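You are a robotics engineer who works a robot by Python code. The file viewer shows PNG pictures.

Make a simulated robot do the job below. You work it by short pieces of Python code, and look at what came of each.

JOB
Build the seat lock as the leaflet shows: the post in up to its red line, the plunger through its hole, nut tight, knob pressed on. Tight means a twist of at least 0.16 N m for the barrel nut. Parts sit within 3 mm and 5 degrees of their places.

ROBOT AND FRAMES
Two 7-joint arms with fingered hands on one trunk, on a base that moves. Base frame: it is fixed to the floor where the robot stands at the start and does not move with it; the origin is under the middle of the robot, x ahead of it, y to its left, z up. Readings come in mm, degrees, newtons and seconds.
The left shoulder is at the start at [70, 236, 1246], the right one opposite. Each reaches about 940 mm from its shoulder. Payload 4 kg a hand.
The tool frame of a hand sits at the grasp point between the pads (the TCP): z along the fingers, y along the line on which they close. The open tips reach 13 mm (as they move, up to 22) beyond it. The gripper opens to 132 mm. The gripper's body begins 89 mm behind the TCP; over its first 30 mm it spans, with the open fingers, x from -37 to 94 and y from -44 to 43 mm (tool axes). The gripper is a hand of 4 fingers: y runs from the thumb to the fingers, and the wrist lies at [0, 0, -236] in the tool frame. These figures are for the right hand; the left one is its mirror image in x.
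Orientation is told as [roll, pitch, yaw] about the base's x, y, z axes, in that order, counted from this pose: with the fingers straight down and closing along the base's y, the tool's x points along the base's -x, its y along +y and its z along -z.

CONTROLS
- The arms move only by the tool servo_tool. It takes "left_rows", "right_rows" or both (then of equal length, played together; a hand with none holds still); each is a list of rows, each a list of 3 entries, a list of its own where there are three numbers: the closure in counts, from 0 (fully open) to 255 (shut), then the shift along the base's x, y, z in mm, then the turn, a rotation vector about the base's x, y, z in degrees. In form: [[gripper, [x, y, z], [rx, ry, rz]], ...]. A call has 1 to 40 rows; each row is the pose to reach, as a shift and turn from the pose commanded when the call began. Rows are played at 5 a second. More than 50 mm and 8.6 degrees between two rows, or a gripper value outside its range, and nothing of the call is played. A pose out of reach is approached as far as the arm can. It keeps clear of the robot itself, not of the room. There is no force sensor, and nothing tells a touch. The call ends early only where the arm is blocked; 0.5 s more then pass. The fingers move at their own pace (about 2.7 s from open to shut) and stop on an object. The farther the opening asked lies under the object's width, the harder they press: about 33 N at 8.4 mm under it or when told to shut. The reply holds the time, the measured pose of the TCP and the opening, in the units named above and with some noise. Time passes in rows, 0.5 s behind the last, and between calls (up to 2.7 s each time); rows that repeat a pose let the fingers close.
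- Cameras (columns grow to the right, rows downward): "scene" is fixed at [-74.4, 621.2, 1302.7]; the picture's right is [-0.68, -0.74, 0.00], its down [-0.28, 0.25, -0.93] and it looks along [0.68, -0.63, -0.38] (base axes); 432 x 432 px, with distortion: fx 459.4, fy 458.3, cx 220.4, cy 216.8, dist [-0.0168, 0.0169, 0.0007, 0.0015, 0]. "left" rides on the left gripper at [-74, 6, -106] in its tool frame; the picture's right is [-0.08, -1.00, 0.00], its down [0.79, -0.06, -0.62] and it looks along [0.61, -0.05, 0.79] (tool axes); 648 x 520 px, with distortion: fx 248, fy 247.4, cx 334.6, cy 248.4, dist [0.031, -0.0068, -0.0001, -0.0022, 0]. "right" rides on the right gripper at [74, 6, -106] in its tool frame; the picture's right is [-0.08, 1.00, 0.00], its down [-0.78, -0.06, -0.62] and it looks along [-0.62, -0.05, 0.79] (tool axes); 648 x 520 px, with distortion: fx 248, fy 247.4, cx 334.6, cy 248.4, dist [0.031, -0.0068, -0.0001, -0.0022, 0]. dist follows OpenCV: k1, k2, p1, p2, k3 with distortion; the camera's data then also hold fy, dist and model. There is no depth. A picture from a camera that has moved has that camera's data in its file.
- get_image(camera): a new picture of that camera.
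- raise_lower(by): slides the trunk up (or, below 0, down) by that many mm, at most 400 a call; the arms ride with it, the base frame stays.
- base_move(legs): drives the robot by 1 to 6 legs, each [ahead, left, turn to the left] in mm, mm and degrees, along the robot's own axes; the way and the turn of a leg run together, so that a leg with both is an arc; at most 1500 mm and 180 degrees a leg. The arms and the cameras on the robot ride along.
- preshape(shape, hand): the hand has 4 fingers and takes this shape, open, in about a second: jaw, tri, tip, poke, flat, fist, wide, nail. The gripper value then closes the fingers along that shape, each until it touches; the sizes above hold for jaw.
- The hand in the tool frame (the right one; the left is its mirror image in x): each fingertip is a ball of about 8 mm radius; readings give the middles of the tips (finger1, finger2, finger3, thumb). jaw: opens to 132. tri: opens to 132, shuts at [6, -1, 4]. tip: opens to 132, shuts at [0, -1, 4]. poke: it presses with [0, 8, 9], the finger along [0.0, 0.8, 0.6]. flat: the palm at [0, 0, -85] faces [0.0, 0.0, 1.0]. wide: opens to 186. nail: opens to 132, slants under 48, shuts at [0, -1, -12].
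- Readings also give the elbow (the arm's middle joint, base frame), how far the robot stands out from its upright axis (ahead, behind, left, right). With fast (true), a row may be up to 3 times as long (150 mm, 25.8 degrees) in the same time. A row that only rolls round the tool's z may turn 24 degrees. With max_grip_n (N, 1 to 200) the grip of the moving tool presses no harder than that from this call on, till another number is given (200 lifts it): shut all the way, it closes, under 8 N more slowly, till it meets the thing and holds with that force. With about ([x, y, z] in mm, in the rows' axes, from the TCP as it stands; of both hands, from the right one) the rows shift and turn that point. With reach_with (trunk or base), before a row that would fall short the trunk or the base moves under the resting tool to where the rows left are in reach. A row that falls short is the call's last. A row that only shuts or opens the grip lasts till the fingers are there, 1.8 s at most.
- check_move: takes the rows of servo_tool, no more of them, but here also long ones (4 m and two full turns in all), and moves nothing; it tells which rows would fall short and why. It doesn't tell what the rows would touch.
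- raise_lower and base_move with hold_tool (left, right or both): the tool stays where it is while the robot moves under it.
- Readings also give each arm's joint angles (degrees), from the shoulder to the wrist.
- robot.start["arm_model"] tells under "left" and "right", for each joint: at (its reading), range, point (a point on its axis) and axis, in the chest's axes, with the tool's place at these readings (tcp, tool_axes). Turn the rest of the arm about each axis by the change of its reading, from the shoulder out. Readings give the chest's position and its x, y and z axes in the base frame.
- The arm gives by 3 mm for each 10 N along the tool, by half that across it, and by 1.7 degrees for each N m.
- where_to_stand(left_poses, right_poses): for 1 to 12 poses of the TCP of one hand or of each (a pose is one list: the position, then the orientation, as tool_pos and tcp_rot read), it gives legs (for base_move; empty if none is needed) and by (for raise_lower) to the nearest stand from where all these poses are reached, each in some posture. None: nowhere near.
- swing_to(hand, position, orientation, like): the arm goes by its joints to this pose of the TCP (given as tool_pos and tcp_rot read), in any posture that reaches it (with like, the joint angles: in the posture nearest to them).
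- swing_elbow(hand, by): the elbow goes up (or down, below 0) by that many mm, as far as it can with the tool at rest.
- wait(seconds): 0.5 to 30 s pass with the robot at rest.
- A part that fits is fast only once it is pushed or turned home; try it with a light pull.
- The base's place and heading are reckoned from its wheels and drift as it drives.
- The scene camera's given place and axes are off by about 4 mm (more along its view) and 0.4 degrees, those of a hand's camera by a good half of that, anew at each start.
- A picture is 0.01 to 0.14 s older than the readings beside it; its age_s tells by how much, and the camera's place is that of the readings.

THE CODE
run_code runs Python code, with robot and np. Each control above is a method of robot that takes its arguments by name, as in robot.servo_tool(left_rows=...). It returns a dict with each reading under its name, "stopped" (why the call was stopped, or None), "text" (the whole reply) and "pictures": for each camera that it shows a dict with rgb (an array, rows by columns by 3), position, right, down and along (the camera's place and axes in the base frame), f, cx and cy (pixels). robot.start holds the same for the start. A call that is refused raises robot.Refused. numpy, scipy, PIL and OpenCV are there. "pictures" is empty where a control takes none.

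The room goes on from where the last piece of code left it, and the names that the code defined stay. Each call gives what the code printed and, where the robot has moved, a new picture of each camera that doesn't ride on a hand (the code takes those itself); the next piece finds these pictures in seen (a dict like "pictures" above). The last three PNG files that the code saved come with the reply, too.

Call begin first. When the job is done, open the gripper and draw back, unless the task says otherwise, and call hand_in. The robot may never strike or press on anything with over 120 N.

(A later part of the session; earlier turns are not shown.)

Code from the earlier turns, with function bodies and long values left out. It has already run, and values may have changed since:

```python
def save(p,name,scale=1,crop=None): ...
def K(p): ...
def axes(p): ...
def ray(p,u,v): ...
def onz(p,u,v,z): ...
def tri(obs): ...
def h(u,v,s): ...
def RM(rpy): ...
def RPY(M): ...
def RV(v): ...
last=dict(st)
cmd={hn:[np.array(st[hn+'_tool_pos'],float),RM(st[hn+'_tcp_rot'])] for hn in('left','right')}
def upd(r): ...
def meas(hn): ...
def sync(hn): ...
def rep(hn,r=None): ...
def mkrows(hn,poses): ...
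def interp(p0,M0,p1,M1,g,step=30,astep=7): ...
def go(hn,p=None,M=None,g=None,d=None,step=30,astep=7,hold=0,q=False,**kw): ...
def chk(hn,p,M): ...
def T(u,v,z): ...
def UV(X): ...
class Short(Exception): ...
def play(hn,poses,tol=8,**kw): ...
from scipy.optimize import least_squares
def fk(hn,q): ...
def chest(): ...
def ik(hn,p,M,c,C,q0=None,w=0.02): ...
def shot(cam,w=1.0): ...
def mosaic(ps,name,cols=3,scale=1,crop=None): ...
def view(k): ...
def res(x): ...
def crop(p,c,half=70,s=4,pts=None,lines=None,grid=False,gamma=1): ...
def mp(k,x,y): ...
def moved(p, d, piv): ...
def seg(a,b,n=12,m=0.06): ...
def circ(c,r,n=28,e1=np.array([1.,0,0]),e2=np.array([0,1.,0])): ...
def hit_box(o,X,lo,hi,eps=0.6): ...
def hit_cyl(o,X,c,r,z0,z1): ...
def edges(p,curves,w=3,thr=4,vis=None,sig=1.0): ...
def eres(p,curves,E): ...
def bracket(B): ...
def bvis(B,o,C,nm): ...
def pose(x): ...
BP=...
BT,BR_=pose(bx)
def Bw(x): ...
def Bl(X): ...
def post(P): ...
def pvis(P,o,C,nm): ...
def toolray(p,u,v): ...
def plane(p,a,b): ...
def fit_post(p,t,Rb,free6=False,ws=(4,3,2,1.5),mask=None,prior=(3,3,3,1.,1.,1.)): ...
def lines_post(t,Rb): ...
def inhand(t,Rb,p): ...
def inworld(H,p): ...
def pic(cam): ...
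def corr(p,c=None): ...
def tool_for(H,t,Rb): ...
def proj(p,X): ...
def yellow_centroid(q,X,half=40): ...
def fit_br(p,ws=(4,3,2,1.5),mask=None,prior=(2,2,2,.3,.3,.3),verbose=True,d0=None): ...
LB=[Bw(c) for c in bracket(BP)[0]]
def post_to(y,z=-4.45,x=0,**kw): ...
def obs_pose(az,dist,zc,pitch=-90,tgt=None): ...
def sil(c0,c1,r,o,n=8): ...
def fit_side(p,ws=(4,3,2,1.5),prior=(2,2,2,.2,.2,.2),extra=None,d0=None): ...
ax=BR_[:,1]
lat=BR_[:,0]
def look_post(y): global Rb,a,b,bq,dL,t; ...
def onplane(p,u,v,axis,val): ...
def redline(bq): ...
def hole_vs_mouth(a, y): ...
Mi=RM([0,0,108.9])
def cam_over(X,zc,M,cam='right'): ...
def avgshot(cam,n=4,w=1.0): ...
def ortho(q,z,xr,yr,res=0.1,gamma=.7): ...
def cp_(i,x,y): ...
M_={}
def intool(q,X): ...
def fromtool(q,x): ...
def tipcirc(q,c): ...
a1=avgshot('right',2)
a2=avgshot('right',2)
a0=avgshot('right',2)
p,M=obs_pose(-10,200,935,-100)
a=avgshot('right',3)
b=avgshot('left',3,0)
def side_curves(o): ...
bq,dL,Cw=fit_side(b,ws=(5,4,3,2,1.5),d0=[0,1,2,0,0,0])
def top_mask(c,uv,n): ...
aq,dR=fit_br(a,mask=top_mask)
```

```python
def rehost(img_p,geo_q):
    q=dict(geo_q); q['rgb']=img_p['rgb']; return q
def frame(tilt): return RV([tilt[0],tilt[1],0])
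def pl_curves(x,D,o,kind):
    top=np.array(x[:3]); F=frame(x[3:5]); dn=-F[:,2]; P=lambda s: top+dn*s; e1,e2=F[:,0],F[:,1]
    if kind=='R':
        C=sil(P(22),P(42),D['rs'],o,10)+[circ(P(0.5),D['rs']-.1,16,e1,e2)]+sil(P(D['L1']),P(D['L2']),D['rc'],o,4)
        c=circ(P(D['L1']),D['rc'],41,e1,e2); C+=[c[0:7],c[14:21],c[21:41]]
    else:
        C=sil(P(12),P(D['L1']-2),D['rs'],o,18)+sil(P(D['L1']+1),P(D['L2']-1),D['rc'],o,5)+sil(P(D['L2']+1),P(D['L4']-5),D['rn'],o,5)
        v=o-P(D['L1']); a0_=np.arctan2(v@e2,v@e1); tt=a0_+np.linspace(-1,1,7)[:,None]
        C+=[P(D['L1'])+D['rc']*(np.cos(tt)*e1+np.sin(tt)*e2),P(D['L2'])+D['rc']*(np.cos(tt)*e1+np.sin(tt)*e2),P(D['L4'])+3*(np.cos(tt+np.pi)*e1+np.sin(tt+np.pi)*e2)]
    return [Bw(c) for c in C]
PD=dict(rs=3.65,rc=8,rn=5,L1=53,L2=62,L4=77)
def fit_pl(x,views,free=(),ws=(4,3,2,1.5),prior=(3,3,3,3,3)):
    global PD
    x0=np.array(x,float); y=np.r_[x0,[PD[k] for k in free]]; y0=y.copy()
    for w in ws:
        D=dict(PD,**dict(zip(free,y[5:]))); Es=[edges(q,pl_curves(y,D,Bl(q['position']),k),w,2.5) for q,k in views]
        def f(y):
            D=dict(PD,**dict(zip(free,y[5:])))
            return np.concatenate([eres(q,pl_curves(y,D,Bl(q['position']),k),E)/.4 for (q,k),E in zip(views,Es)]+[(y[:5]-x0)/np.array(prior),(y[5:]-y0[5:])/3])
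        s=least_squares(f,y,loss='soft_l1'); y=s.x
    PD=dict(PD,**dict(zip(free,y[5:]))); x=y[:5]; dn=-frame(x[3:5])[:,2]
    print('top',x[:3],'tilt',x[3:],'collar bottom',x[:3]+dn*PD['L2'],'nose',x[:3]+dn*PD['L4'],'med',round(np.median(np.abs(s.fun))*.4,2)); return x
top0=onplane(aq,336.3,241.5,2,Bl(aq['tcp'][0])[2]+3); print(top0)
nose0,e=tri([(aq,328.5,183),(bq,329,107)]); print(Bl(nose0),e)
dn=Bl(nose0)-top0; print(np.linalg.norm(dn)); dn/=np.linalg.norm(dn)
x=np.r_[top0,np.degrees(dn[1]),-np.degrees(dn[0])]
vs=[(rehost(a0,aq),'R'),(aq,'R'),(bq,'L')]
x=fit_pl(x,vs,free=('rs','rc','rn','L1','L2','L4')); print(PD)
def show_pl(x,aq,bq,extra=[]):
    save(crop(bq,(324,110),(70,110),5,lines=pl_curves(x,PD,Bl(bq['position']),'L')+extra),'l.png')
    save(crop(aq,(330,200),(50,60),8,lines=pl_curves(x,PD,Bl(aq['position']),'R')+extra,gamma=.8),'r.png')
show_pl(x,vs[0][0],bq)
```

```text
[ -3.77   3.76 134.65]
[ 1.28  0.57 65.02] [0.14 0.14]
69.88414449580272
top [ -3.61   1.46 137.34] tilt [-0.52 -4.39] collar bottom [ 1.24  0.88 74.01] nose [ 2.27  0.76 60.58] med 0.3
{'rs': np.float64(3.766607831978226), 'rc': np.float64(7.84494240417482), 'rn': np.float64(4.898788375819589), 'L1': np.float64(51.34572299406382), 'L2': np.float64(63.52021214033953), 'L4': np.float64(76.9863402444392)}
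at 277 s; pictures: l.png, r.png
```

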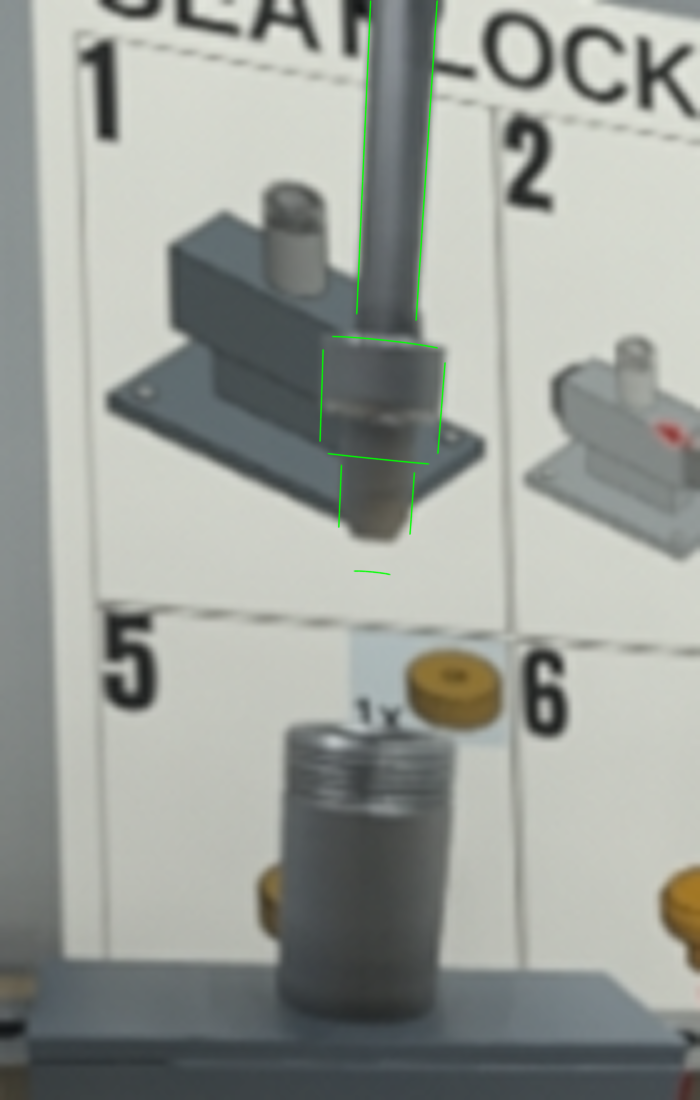

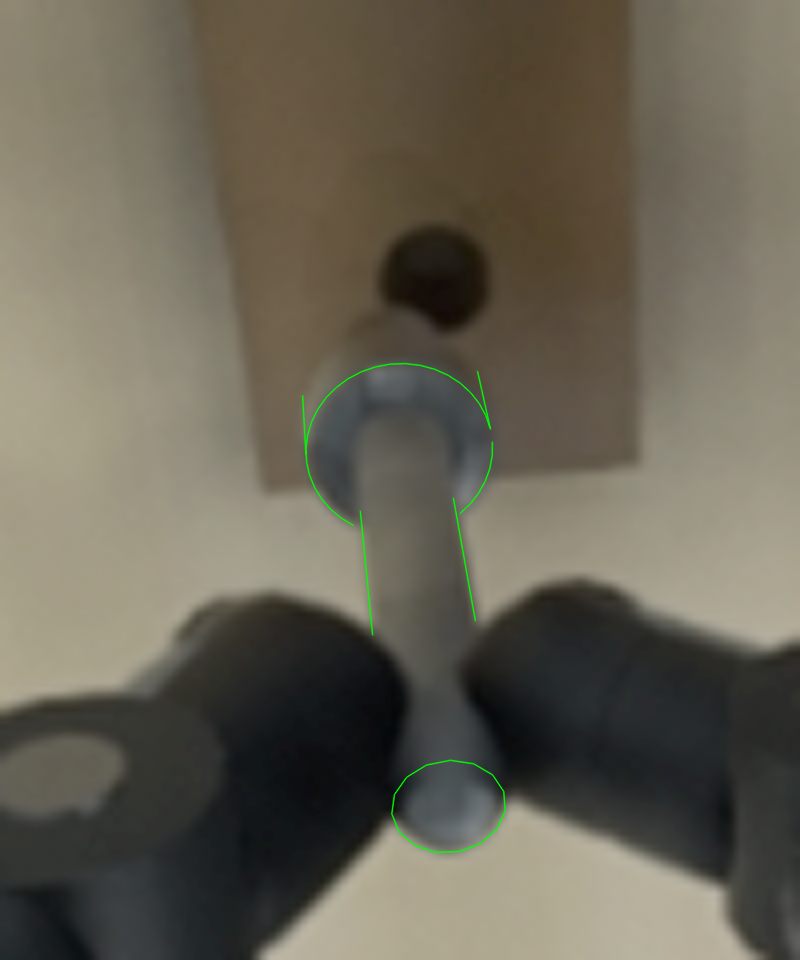

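```python
PD.update(L2=59.4,L4=73.5)
def realign(x,target,hn='right',gain=1.0,**kw):
    # x: measured [top(3), tilt(2)] in bracket frame; move so that it is upright at target
    Rc=BR_@RV([-x[3]*gain,-x[4]*gain,0])@BR_.T
    p0,M0=cmd[hn]; X=Bw(x[:3]); return go(hn,Bw(target)+Rc@(p0-X),Rc@M0,**kw)
realign(x,[0,0,39.5+73.5+5],step=5,astep=1.5)
def look2(n=3):
    global a,b,aq,bq,dL,dR
    a=avgshot('right',n); b=avgshot('left',n,0); bq,dL,Cw=fit_side(b,ws=(3,2,1.5),d0=dL); aq,dR=fit_br(a,mask=top_mask)
def top_mask(c,uv,n): return np.full(len(c),n in('top','ro','plate'))&(uv[:,0]>250)&(uv[:,0]<410)&((uv[:,1]<172)|((np.abs(uv[:,0]-331)>15)&(uv[:,1]<205)))
look2(); x=fit_pl([0,0,118,0,0],[(aq,'R'),(bq,'L')],ws=(3,2,1.5))
show_pl(x,aq,bq,[Bw(circ([0,0,39.5],12.3)),Bw(seg([0,0,0],[0,0,130]))])
```

```text
right t 277.7 pos [521.5 326.2 988.4] rot [  4.4  -0.4 108.8] open 4.7 | err [-1.18  1.02 -2.13] rot err [-0.11 -0.02 -0.08] stopped None
   joints [100.0, 1.8, -112.4, 88.1, -67.9, 15.0, -3.5] elbow [545.4, 58.8, 1397.7]
side fit d [ 0.03 -1.35  1.04 -0.06  0.18 -0.01] n 71 med 0.25
bracket fit d [-1.04  0.25 -1.58  0.01 -0.02 -0.07] n 75 med 0.25
top [  0.19   0.39 119.03] tilt [0.56 0.08] collar bottom [ 0.1   0.97 59.64] nose [ 0.08  1.11 45.54] med 0.32
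at 279 s; pictures: scene, l.png, r.png
```

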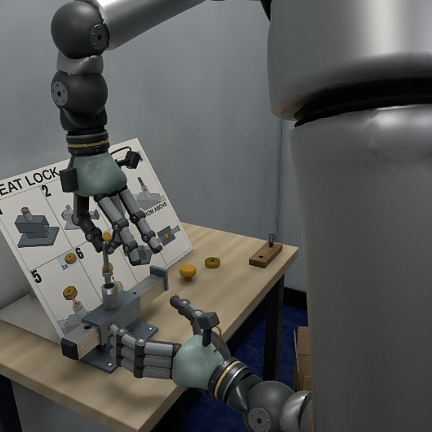

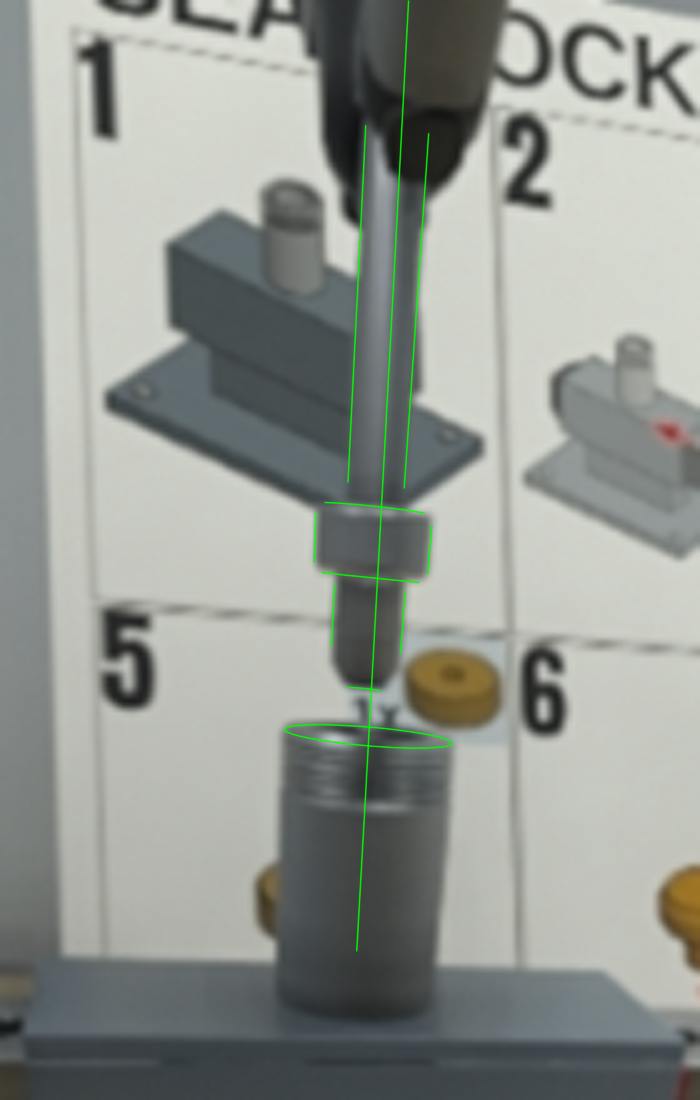

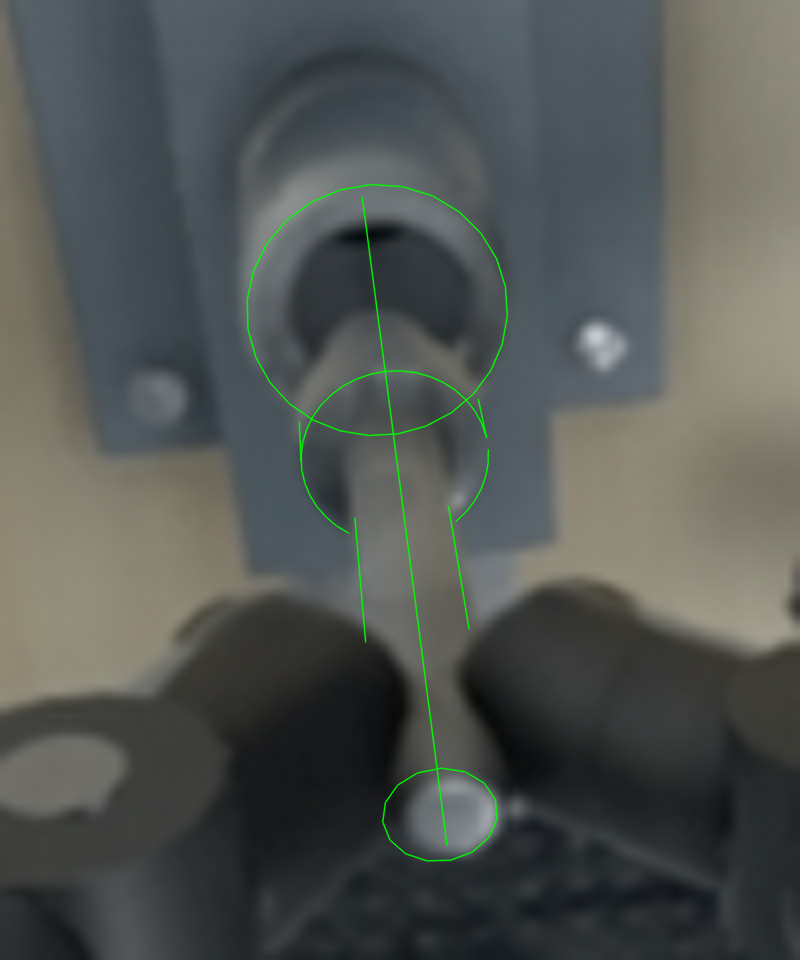

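```python
go('right',d=-ax*0.9+[0,0,-2],step=2,q=True)
go('right',d=[0,0,-15],step=2)
look2(); 
def pl_curves2(x,D,o,kind,zmin=40):
    C=pl_curves_(x,D,o,kind); return [c for c in C if Bl(c)[:,2].min()>zmin]
if 'pl_curves_' not in globals(): pl_curves_=pl_curves
x=fit_pl([0,0,102,0,0],[(aq,'R'),(bq,'L')],ws=(2,1.5))
show_pl(x,aq,bq,[Bw(circ([0,0,39.5],12.3)),Bw(seg([0,0,0],[0,0,130]))])
save(crop(aq,(330,200),(50,60),8,gamma=.8),'r0.png')
```

```text
right t 281.4 pos [521.5 323.9 972.1] rot [  4.4  -0.4 108.8] open 4.7 | err [-1.47 -0.43 -1.43] rot err [-0.11 -0.02 -0.08] stopped None
   joints [98.3, 1.7, -113.4, 87.5, -66.9, 13.5, -4.0] elbow [545.3, 58.7, 1387.8]
side fit d [ 0.3  -1.    1.78 -0.06  0.18 -0.01] n 71 med 0.22
bracket fit d [-0.41  0.74 -2.31  0.08  0.13 -0.05] n 63 med 0.25
top [ -0.06  -1.1  102.28] tilt [-0.25 -0.27] collar bottom [ 0.23 -1.36 42.88] nose [ 0.3  -1.42 28.78] med 0.3
at 282 s; pictures: scene, l.png, r.png, r0.png
```

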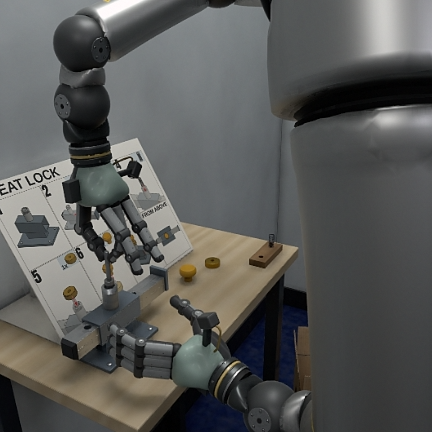

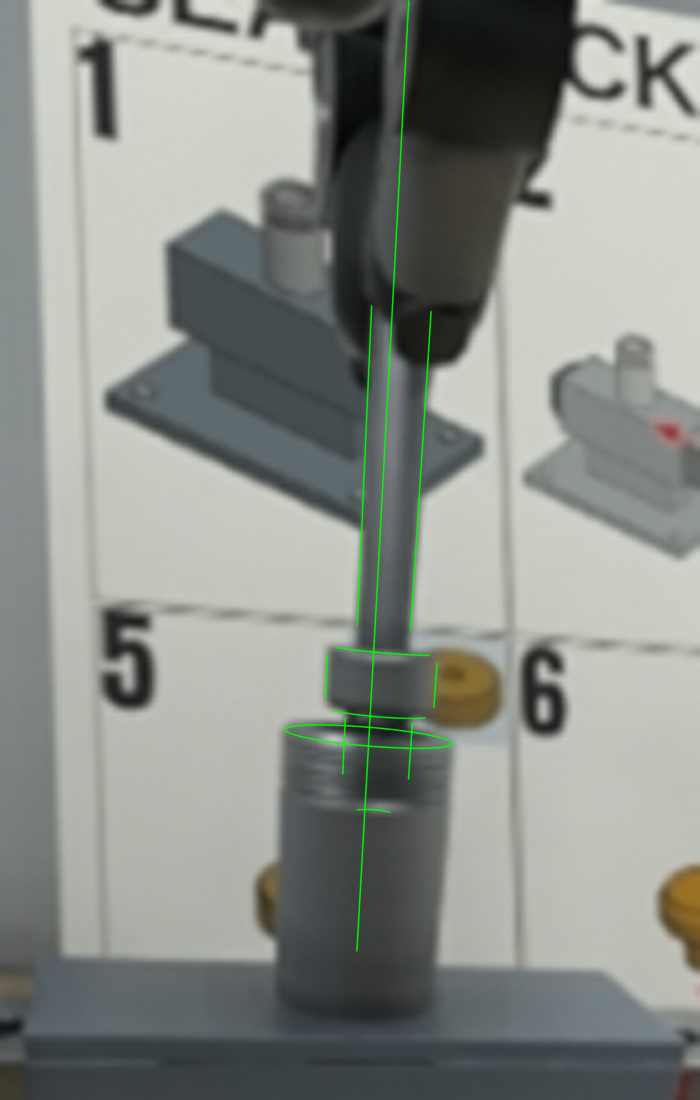

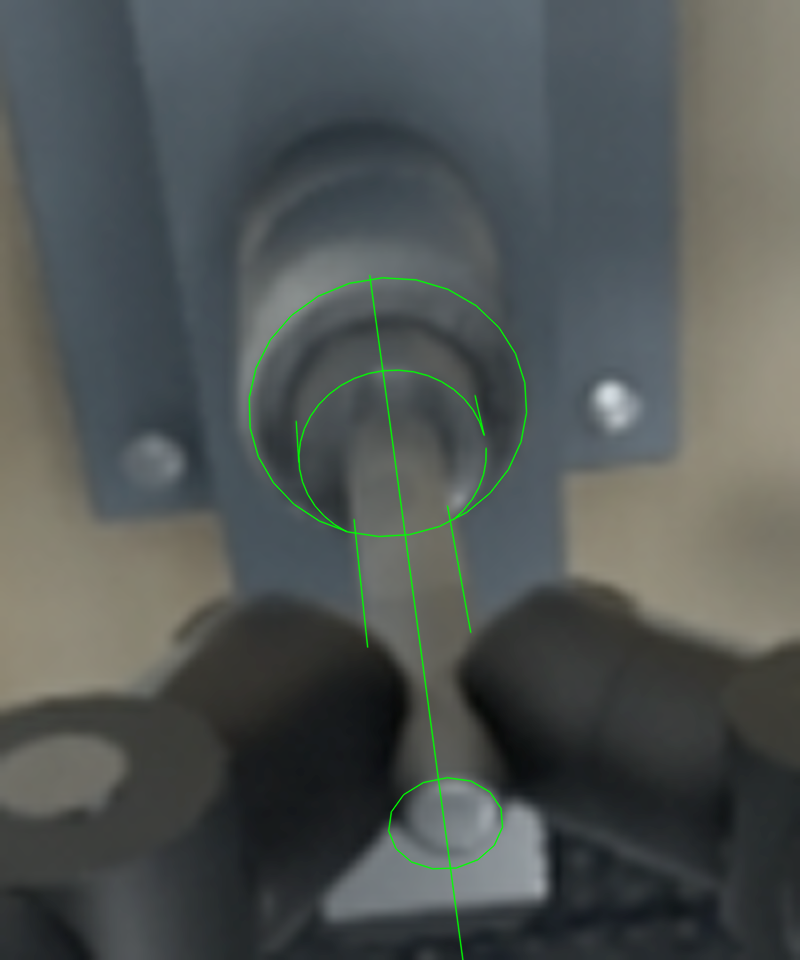

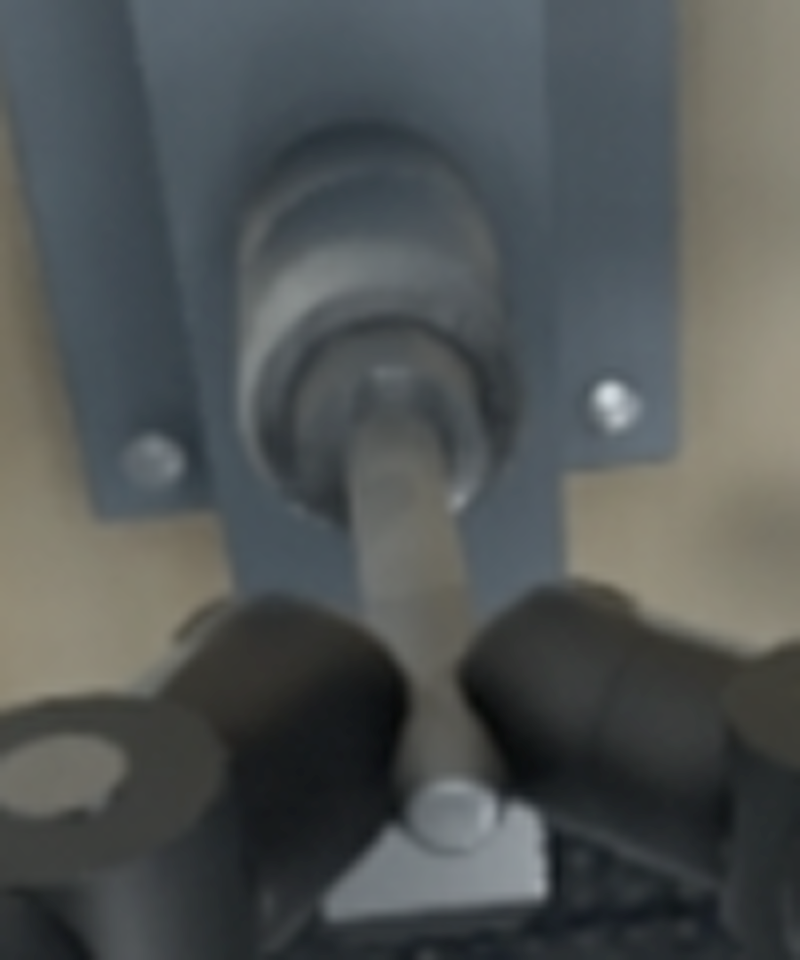

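```python
go('right',d=ax*0.9+lat*0.2+[0,0,-1.5],step=1)
look2(); x=fit_pl([0,-0.3,101,0,0],[(aq,'R'),(bq,'L')],ws=(2,1.5))
show_pl(x,aq,bq,[Bw(circ([0,0,39.5],12.3)),Bw(seg([0,0,0],[0,0,130]))])
```

```text
right t 283.2 pos [521.5 324.2 971.3] rot [  4.4  -0.5 108.8] open 4.8 | err [-1.37 -1.05 -0.73] rot err [-0.02  0.01 -0.08] stopped None
   joints [98.1, 1.5, -113.5, 87.2, -66.8, 13.4, -4.0] elbow [540.8, 62.2, 1386.7]
side fit d [ 0.32 -1.    1.78 -0.06  0.18 -0.01] n 70 med 0.24
bracket fit d [-0.46  0.83 -2.12  0.14  0.25 -0.04] n 64 med 0.22
top [ -0.24   0.13 101.1 ] tilt [-0.59 -0.79] collar bottom [ 0.57 -0.48 41.71] nose [ 0.77 -0.62 27.61] med 0.37
at 284 s; pictures: scene, l.png, r.png
```

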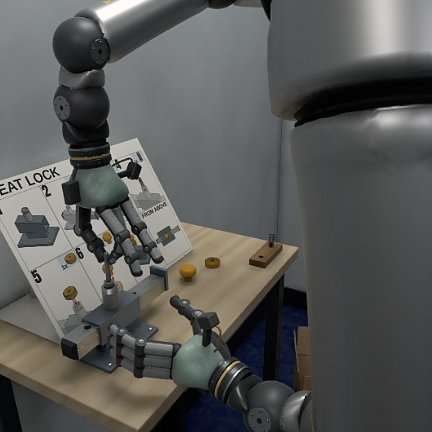

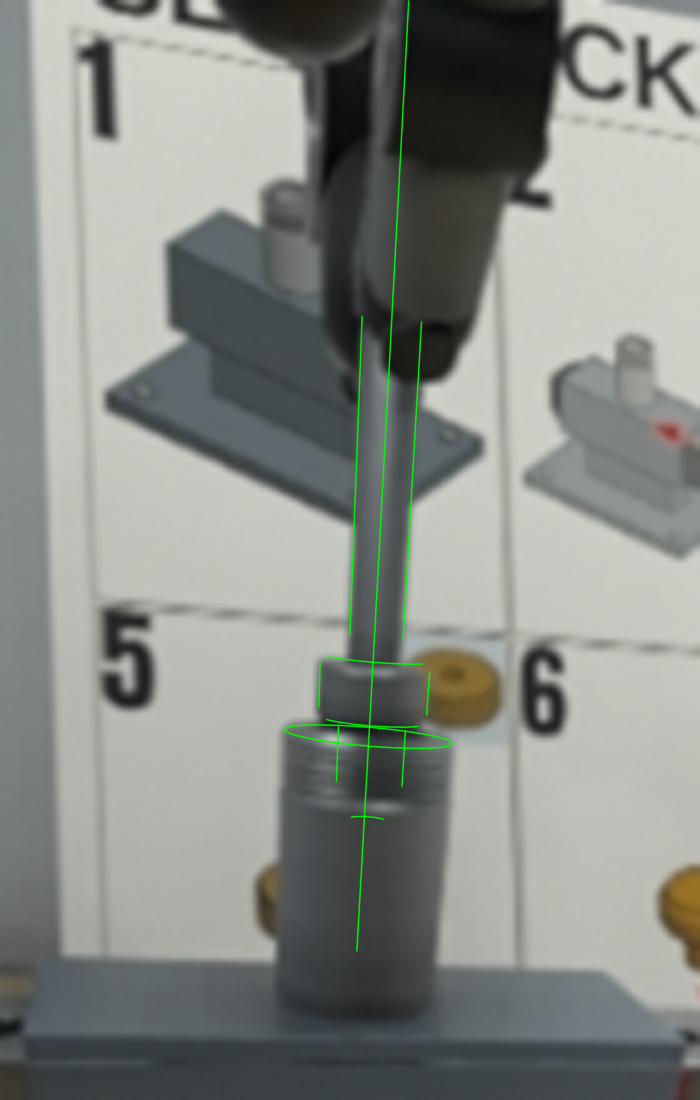

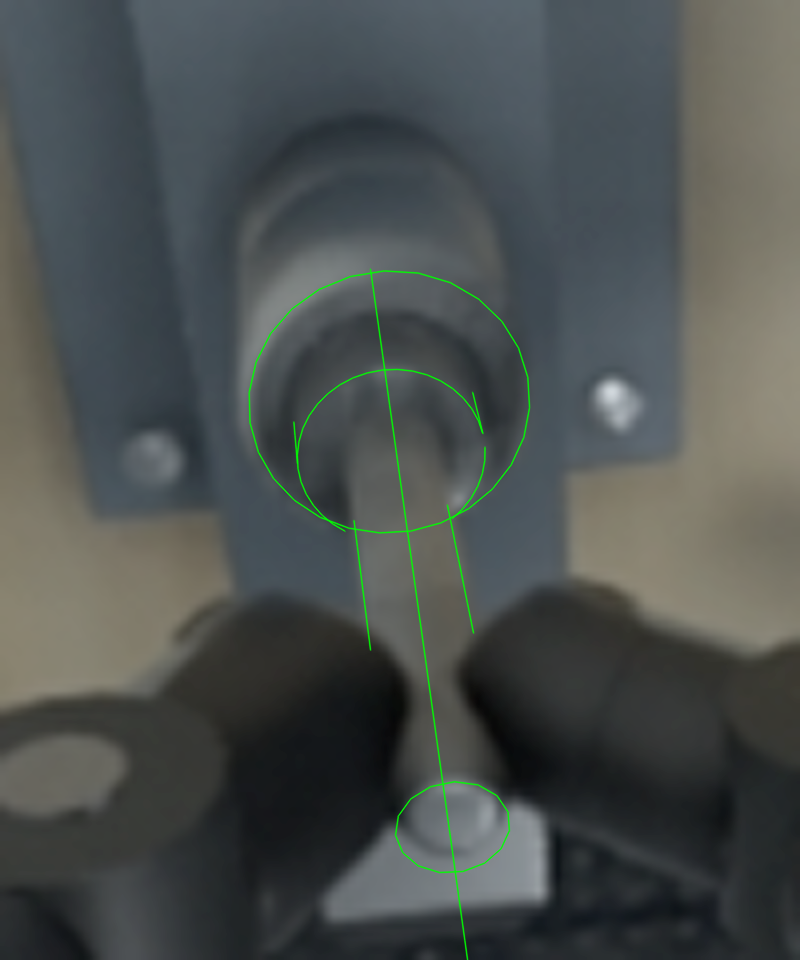

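```python
go('right',d=lat*0.2+[0,0,-10],step=1)
a1=avgshot('right',2); b1=avgshot('left',2,0)
mosaic([crop(a1,(330,200),(50,60),6,gamma=.8),crop(b1,(324,120),(50,60),6)],'r.png',2)
```

```text
right t 286.7 pos [522.4 325.5 959.6] rot [  4.4  -0.4 108.8] open 4.8 | err [-0.66  0.19 -2.43] rot err [-0.11 -0.02 -0.08] stopped None
   joints [97.1, 1.1, -114.1, 86.3, -66.3, 12.8, -4.5] elbow [541.3, 61.4, 1380.2]
at 288 s; pictures: scene, r.png
```

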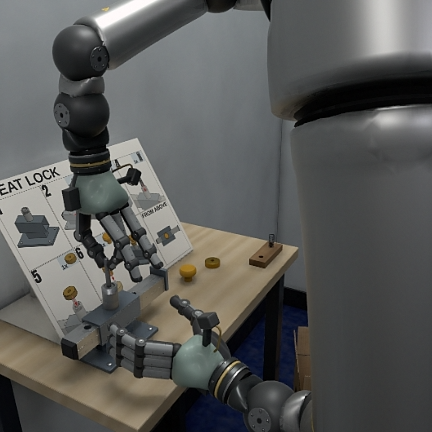

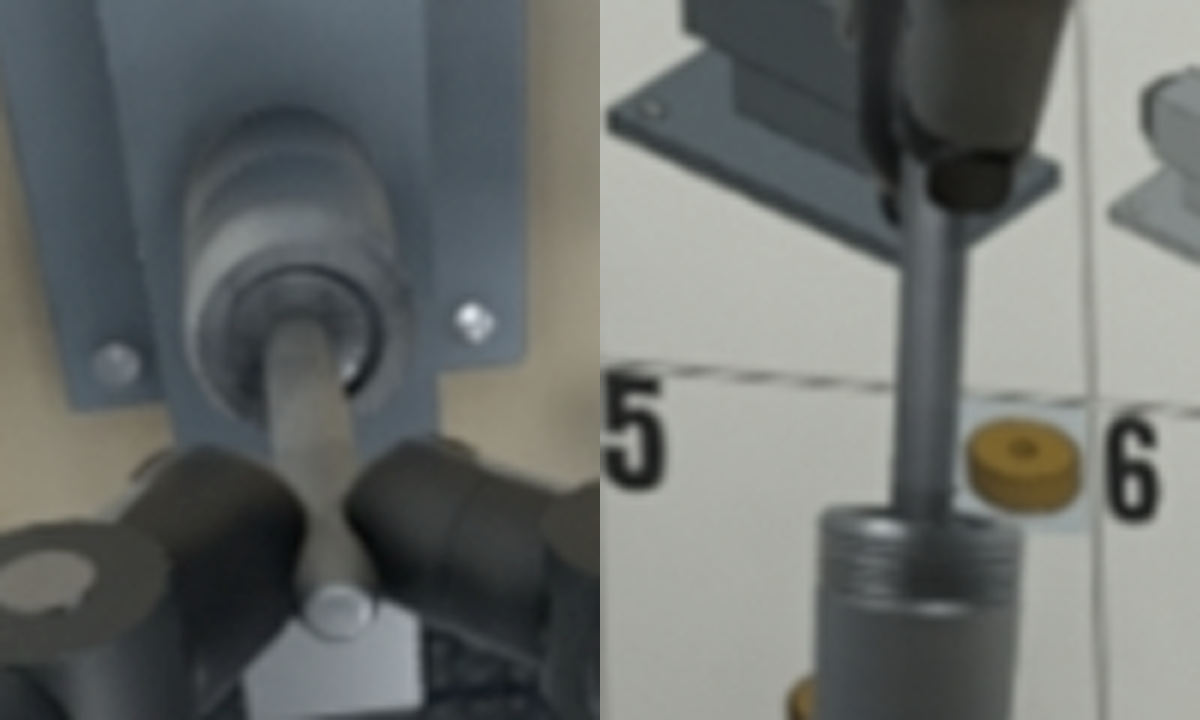

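```python
go('right',d=-lat*0.3+[0,0,-15],step=1.5); a0=avgshot('right',2)
go('right',d=[0,0,-11],step=1)
a1=avgshot('right',2); b1=avgshot('left',2,0)
mosaic([crop(a0,(330,215),(50,60),6,gamma=.8),crop(a1,(330,215),(50,60),6,gamma=.8),crop(b1,(324,130),(50,60),6)],'r.png',3)
```

```text
right t 290.1 pos [522.3 324.8 945.6] rot [  4.4  -0.4 108.8] open 4.8 | err [-0.48 -0.42 -1.43] rot err [-0.11 -0.02 -0.08] stopped None
   joints [95.6, 0.7, -115.0, 85.3, -65.4, 11.8, -5.0] elbow [544.1, 64.6, 1372.3]
right t 293.7 pos [522.3 324.9 934.1] rot [  4.4  -0.4 108.8] open 4.8 | err [-0.48 -0.32 -1.93] rot err [-0.11 -0.02 -0.08] stopped None
   joints [95.1, 0.0, -116.8, 84.5, -63.5, 11.8, -4.9] elbow [541.4, 71.7, 1368.6]
at 295 s; pictures: scene, r.png
```

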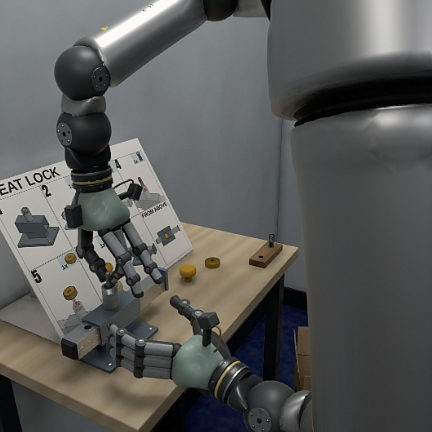

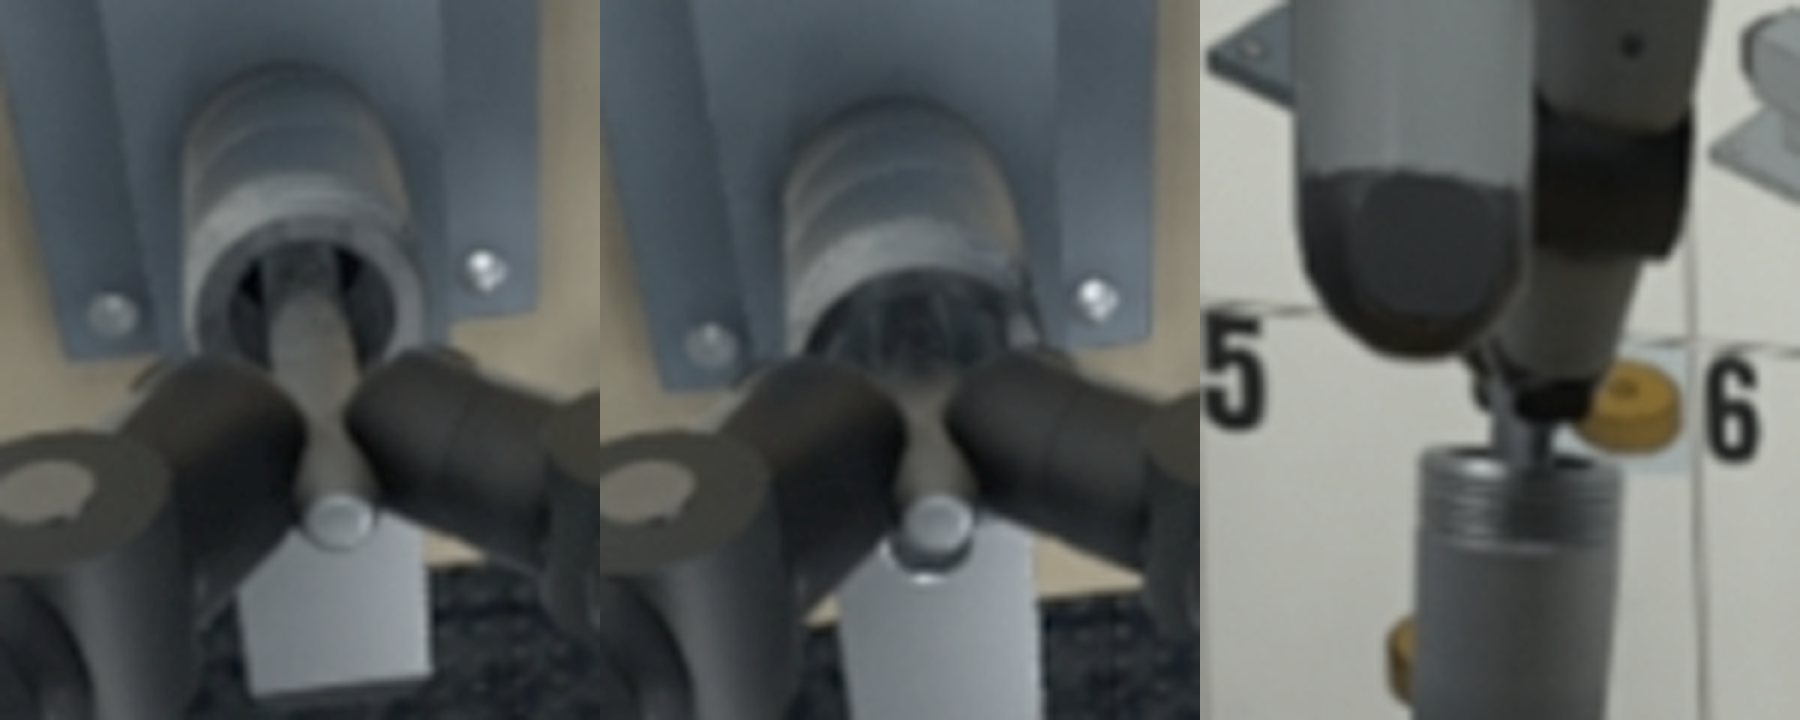

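```python
go('right',d=[0,0,-2],step=1)
go('right',g=200,hold=5)
go('right',d=[0,0,50],step=8)
look2()
def stem_fit(bq,z0):
    x=np.array([0,0,z0,0.]); o=Bl(bq['position'])
    def cur(x):
        return [Bw(c) for c in sil([0,x[1]+x[3]*(43-z0)/100,43],[0,x[1],x[2]-2],PD['rs'],o,8)+[seg([-1,x[1]-2.2,x[2]],[-1,x[1]+2.2,x[2]],5,0)]]
    for w in(5,3,2):
        E=edges(bq,cur(x),w,3); x=least_squares(lambda x:np.r_[eres(bq,cur(x),E)/.4,x[0],x[3]/3],x,loss='soft_l1').x
    print('stem y,ztop,slope',x[1:]); return x,cur(x)
xs,C_=stem_fit(bq,59.4)
mosaic([crop(bq,(328,140),(40,50),9,lines=C_+[Bw(circ([0,0,39.5],12.3))]),crop(aq,(330,190),(40,50),9,gamma=.8,lines=[Bw(circ([0,xs[1],xs[2]],3.7)),Bw(circ([0,0,39.5],12.3))])],'r.png',2)
```

```text
right t 295.4 pos [522.1 325.5 932.1] rot [  4.4  -0.4 108.8] open 4.8 | err [-0.68  0.28 -1.93] rot err [-0.11 -0.02 -0.08] stopped None
   joints [95.0, 0.0, -116.9, 84.4, -63.4, 11.7, -4.9] elbow [541.3, 68.1, 1367.9]
right t 297.8 pos [522.5 325.9 931.8] rot [  4.4  -0.4 108.8] open 29.2 | err [-0.28  0.68 -2.23] rot err [-0.11 -0.02 -0.08] stopped None
   joints [94.9, -0.1, -117.0, 84.3, -63.4, 11.7, -5.0] elbow [543.0, 71.4, 1366.3]
right t 299.6 pos [521.2 325.5 981.9] rot [  4.4  -0.5 108.8] open 29.2 | err [-1.58  0.28 -2.13] rot err [-0.02  0.01 -0.08] stopped None
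   joints [99.6, 1.6, -113.3, 87.9, -67.0, 14.6, -3.5] elbow [541.2, 58.2, 1397.0]
side fit d [ 0.3  -0.89  1.8  -0.05  0.17 -0.01] n 71 med 0.24
bracket fit d [-0.55  0.24 -2.32  0.34 -0.01 -0.02] n 67 med 0.19
stem y,ztop,slope [ 0.25 60.19 -0.15]
at 301 s; pictures: scene, r.png
```

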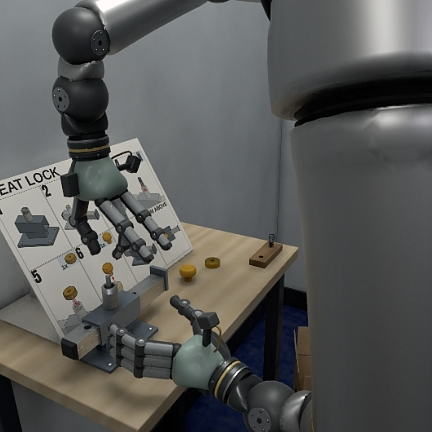

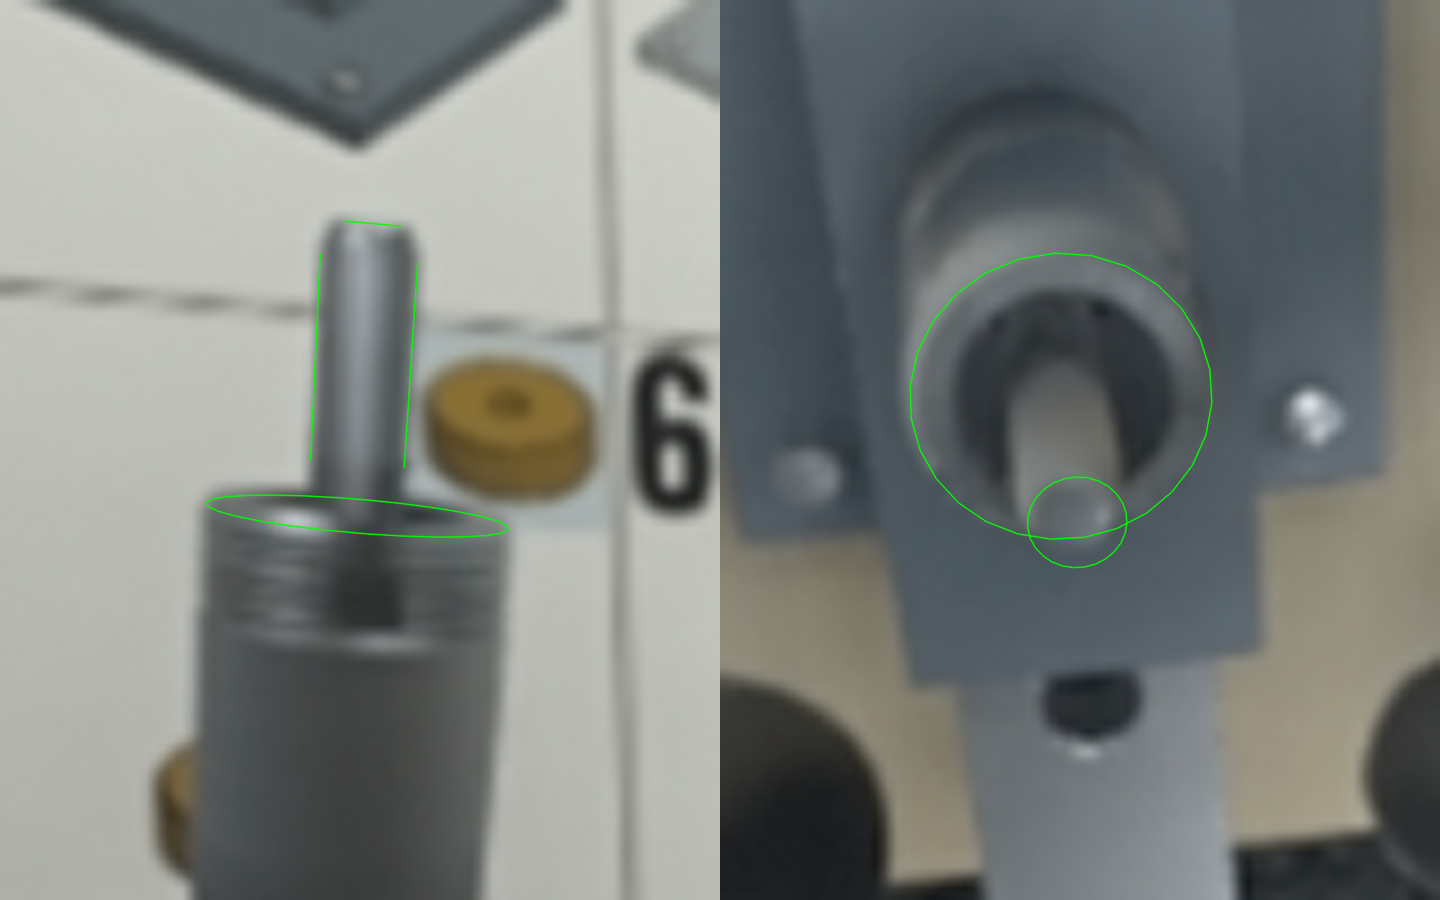

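```python
Ms=BR_@RV([0,3.3,0])@BR_.T@Mi; print(RPY(Ms))
go('right',T(590,-60,1000),Ms,step=25)
SP=M_['spring'].copy()
pg=np.array([SP[0],SP[1],839.0])-Ms@np.array([0,-1.5,4.3])+np.array([1.3,0.3,1.8])
go('right',pg+[0,0,60],Ms,g=185,step=25)
go('right',pg+[0,0,18],step=8); a1=avgshot('right',3)
go('right',pg,step=5); a=avgshot('right',3)
print(intool(a,SP),last['right_fingertips']); ft=last['right_fingertips']
mosaic([crop(q,(330,205),(70,70),6,gamma=.7,lines=[circ(SP,6.8),circ(SP-[0,0,29.3],6.8),tipcirc(q,ft[1]),tipcirc(q,ft[3])]) for q in(a1,a)],'r.png',2)
```

```text
[  3.3   0.  108.9]
right t 303.5 pos [576.6 127.9 998.2] rot [  3.2   0.1 108.8] open 29.2 | err [-2.4  -0.39 -1.8 ] rot err [-0.06 -0.13 -0.1 ] stopped None
   joints [106.2, 32.5, -119.0, 110.9, -67.4, 8.8, -13.9] elbow [558.4, -125.2, 1421.3]
right t 307.0 pos [ 572.4 -131.1  904.5] rot [  3.4   0.  109. ] open 36.2 | err [-0.88  0.64 -0.68] rot err [-0.03  0.09  0.1 ] stopped None
   joints [97.9, 72.6, -125.1, 114.0, -66.2, -6.7, -51.0] elbow [450.1, -333.9, 1347.4]
right t 308.7 pos [ 571.9 -131.9  863.2] rot [  3.4   0.1 108.8] open 36.2 | err [-1.38 -0.16  0.02] rot err [-0.13  0.06 -0.1 ] stopped None
   joints [89.4, 69.9, -123.9, 109.3, -59.9, -9.1, -53.3] elbow [462.1, -322.7, 1332.7]
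right t 310.9 pos [ 573.2 -133.1  843.2] rot [  3.3   0.  108.9] open 36.2 | err [-0.08 -1.36 -1.98] rot err [ 0.  0. -0.] stopped None
   joints [86.8, 68.5, -124.3, 107.0, -57.0, -9.6, -54.3] elbow [464.9, -319.4, 1324.2]
[ 0.02 -1.28 -1.17] [[23.0, 101.1, -12.4], [0.0, 25.1, 4.8], [-22.9, 101.8, -12.1], [-0.5, -28.7, 3.3]]
at 312 s; pictures: scene, r.png
```

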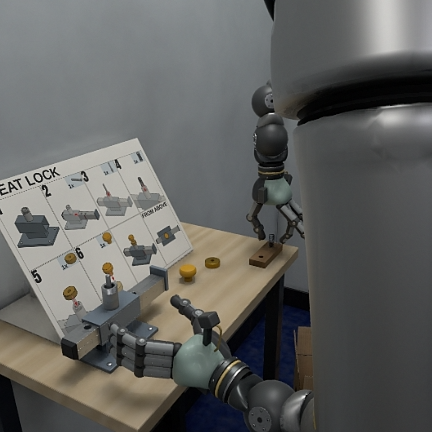

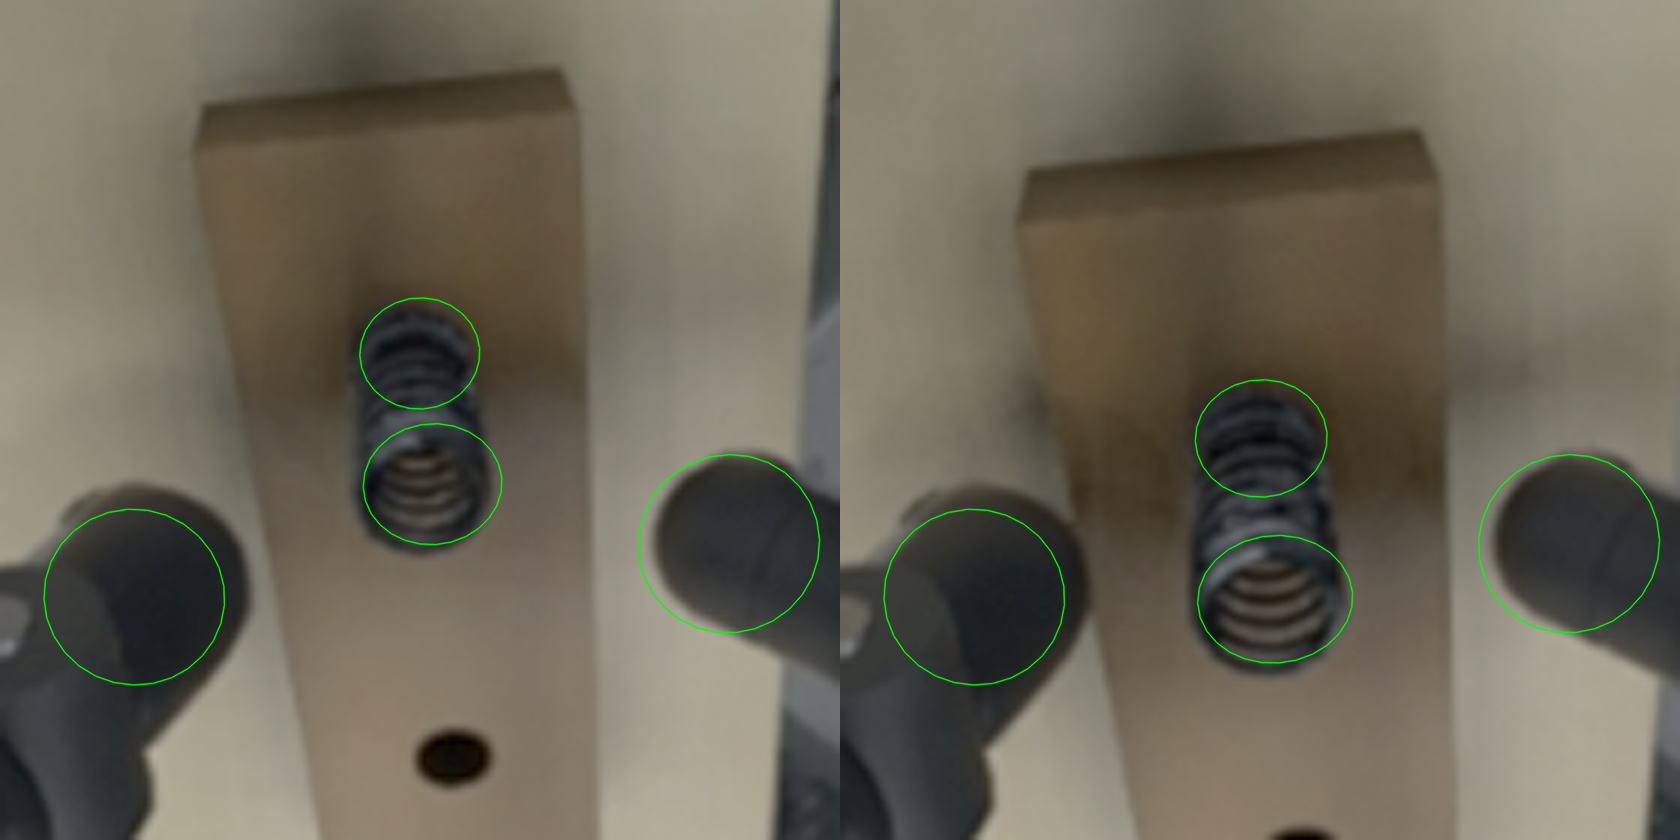

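```python
go('right',d=Mi@np.array([-0.7,-1.5,0]),hold=1)
go('right',g=213,hold=2,q=True,max_grip_n=7)
a0=avgshot('right',2)
go('right',g=245,hold=12,max_grip_n=7); print(last['right_fingertips'])
a1=avgshot('right',2)
go('right',d=[0,0,6],step=2); a2=avgshot('right',2)
mosaic([crop(q,(330,215),(50,55),6,gamma=.7) for q in(a0,a1,a2)],'r.png',3); print(last['right_fingertips'])
```

```text
right t 312.3 pos [ 572.9 -130.6  843.1] rot [  3.2   0.  108.7] open 36.2 | err [-1.57 -0.   -2.08] rot err [ 0.03 -0.09 -0.2 ] stopped None
   joints [86.7, 68.3, -124.2, 106.9, -57.0, -9.5, -54.2] elbow [464.3, -316.8, 1325.4]
right t 318.1 pos [ 572.8 -130.6  843.1] rot [  3.2   0.  108.7] open 9.6 | err [-1.67 -0.   -2.08] rot err [ 0.03 -0.09 -0.2 ] stopped None
   joints [86.7, 68.3, -124.2, 106.9, -57.0, -9.5, -54.2] elbow [464.3, -316.8, 1325.4]
[[23.2, 76.7, 4.2], [-0.5, 10.7, 4.9], [-22.9, 77.1, 3.7], [-0.2, -15.4, 2.7]]
right t 320.1 pos [ 573.2 -131.4  849.2] rot [  3.2   0.  108.7] open 9.6 | err [-1.27 -0.8  -1.98] rot err [ 0.03 -0.09 -0.2 ] stopped None
   joints [87.5, 68.8, -123.8, 107.6, -58.1, -9.3, -54.0] elbow [466.5, -319.6, 1326.8]
[[23.2, 76.7, 4.2], [-0.5, 10.7, 4.9], [-22.9, 77.1, 3.7], [-0.2, -15.4, 2.7]]
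at 321 s; pictures: scene, r.png
```

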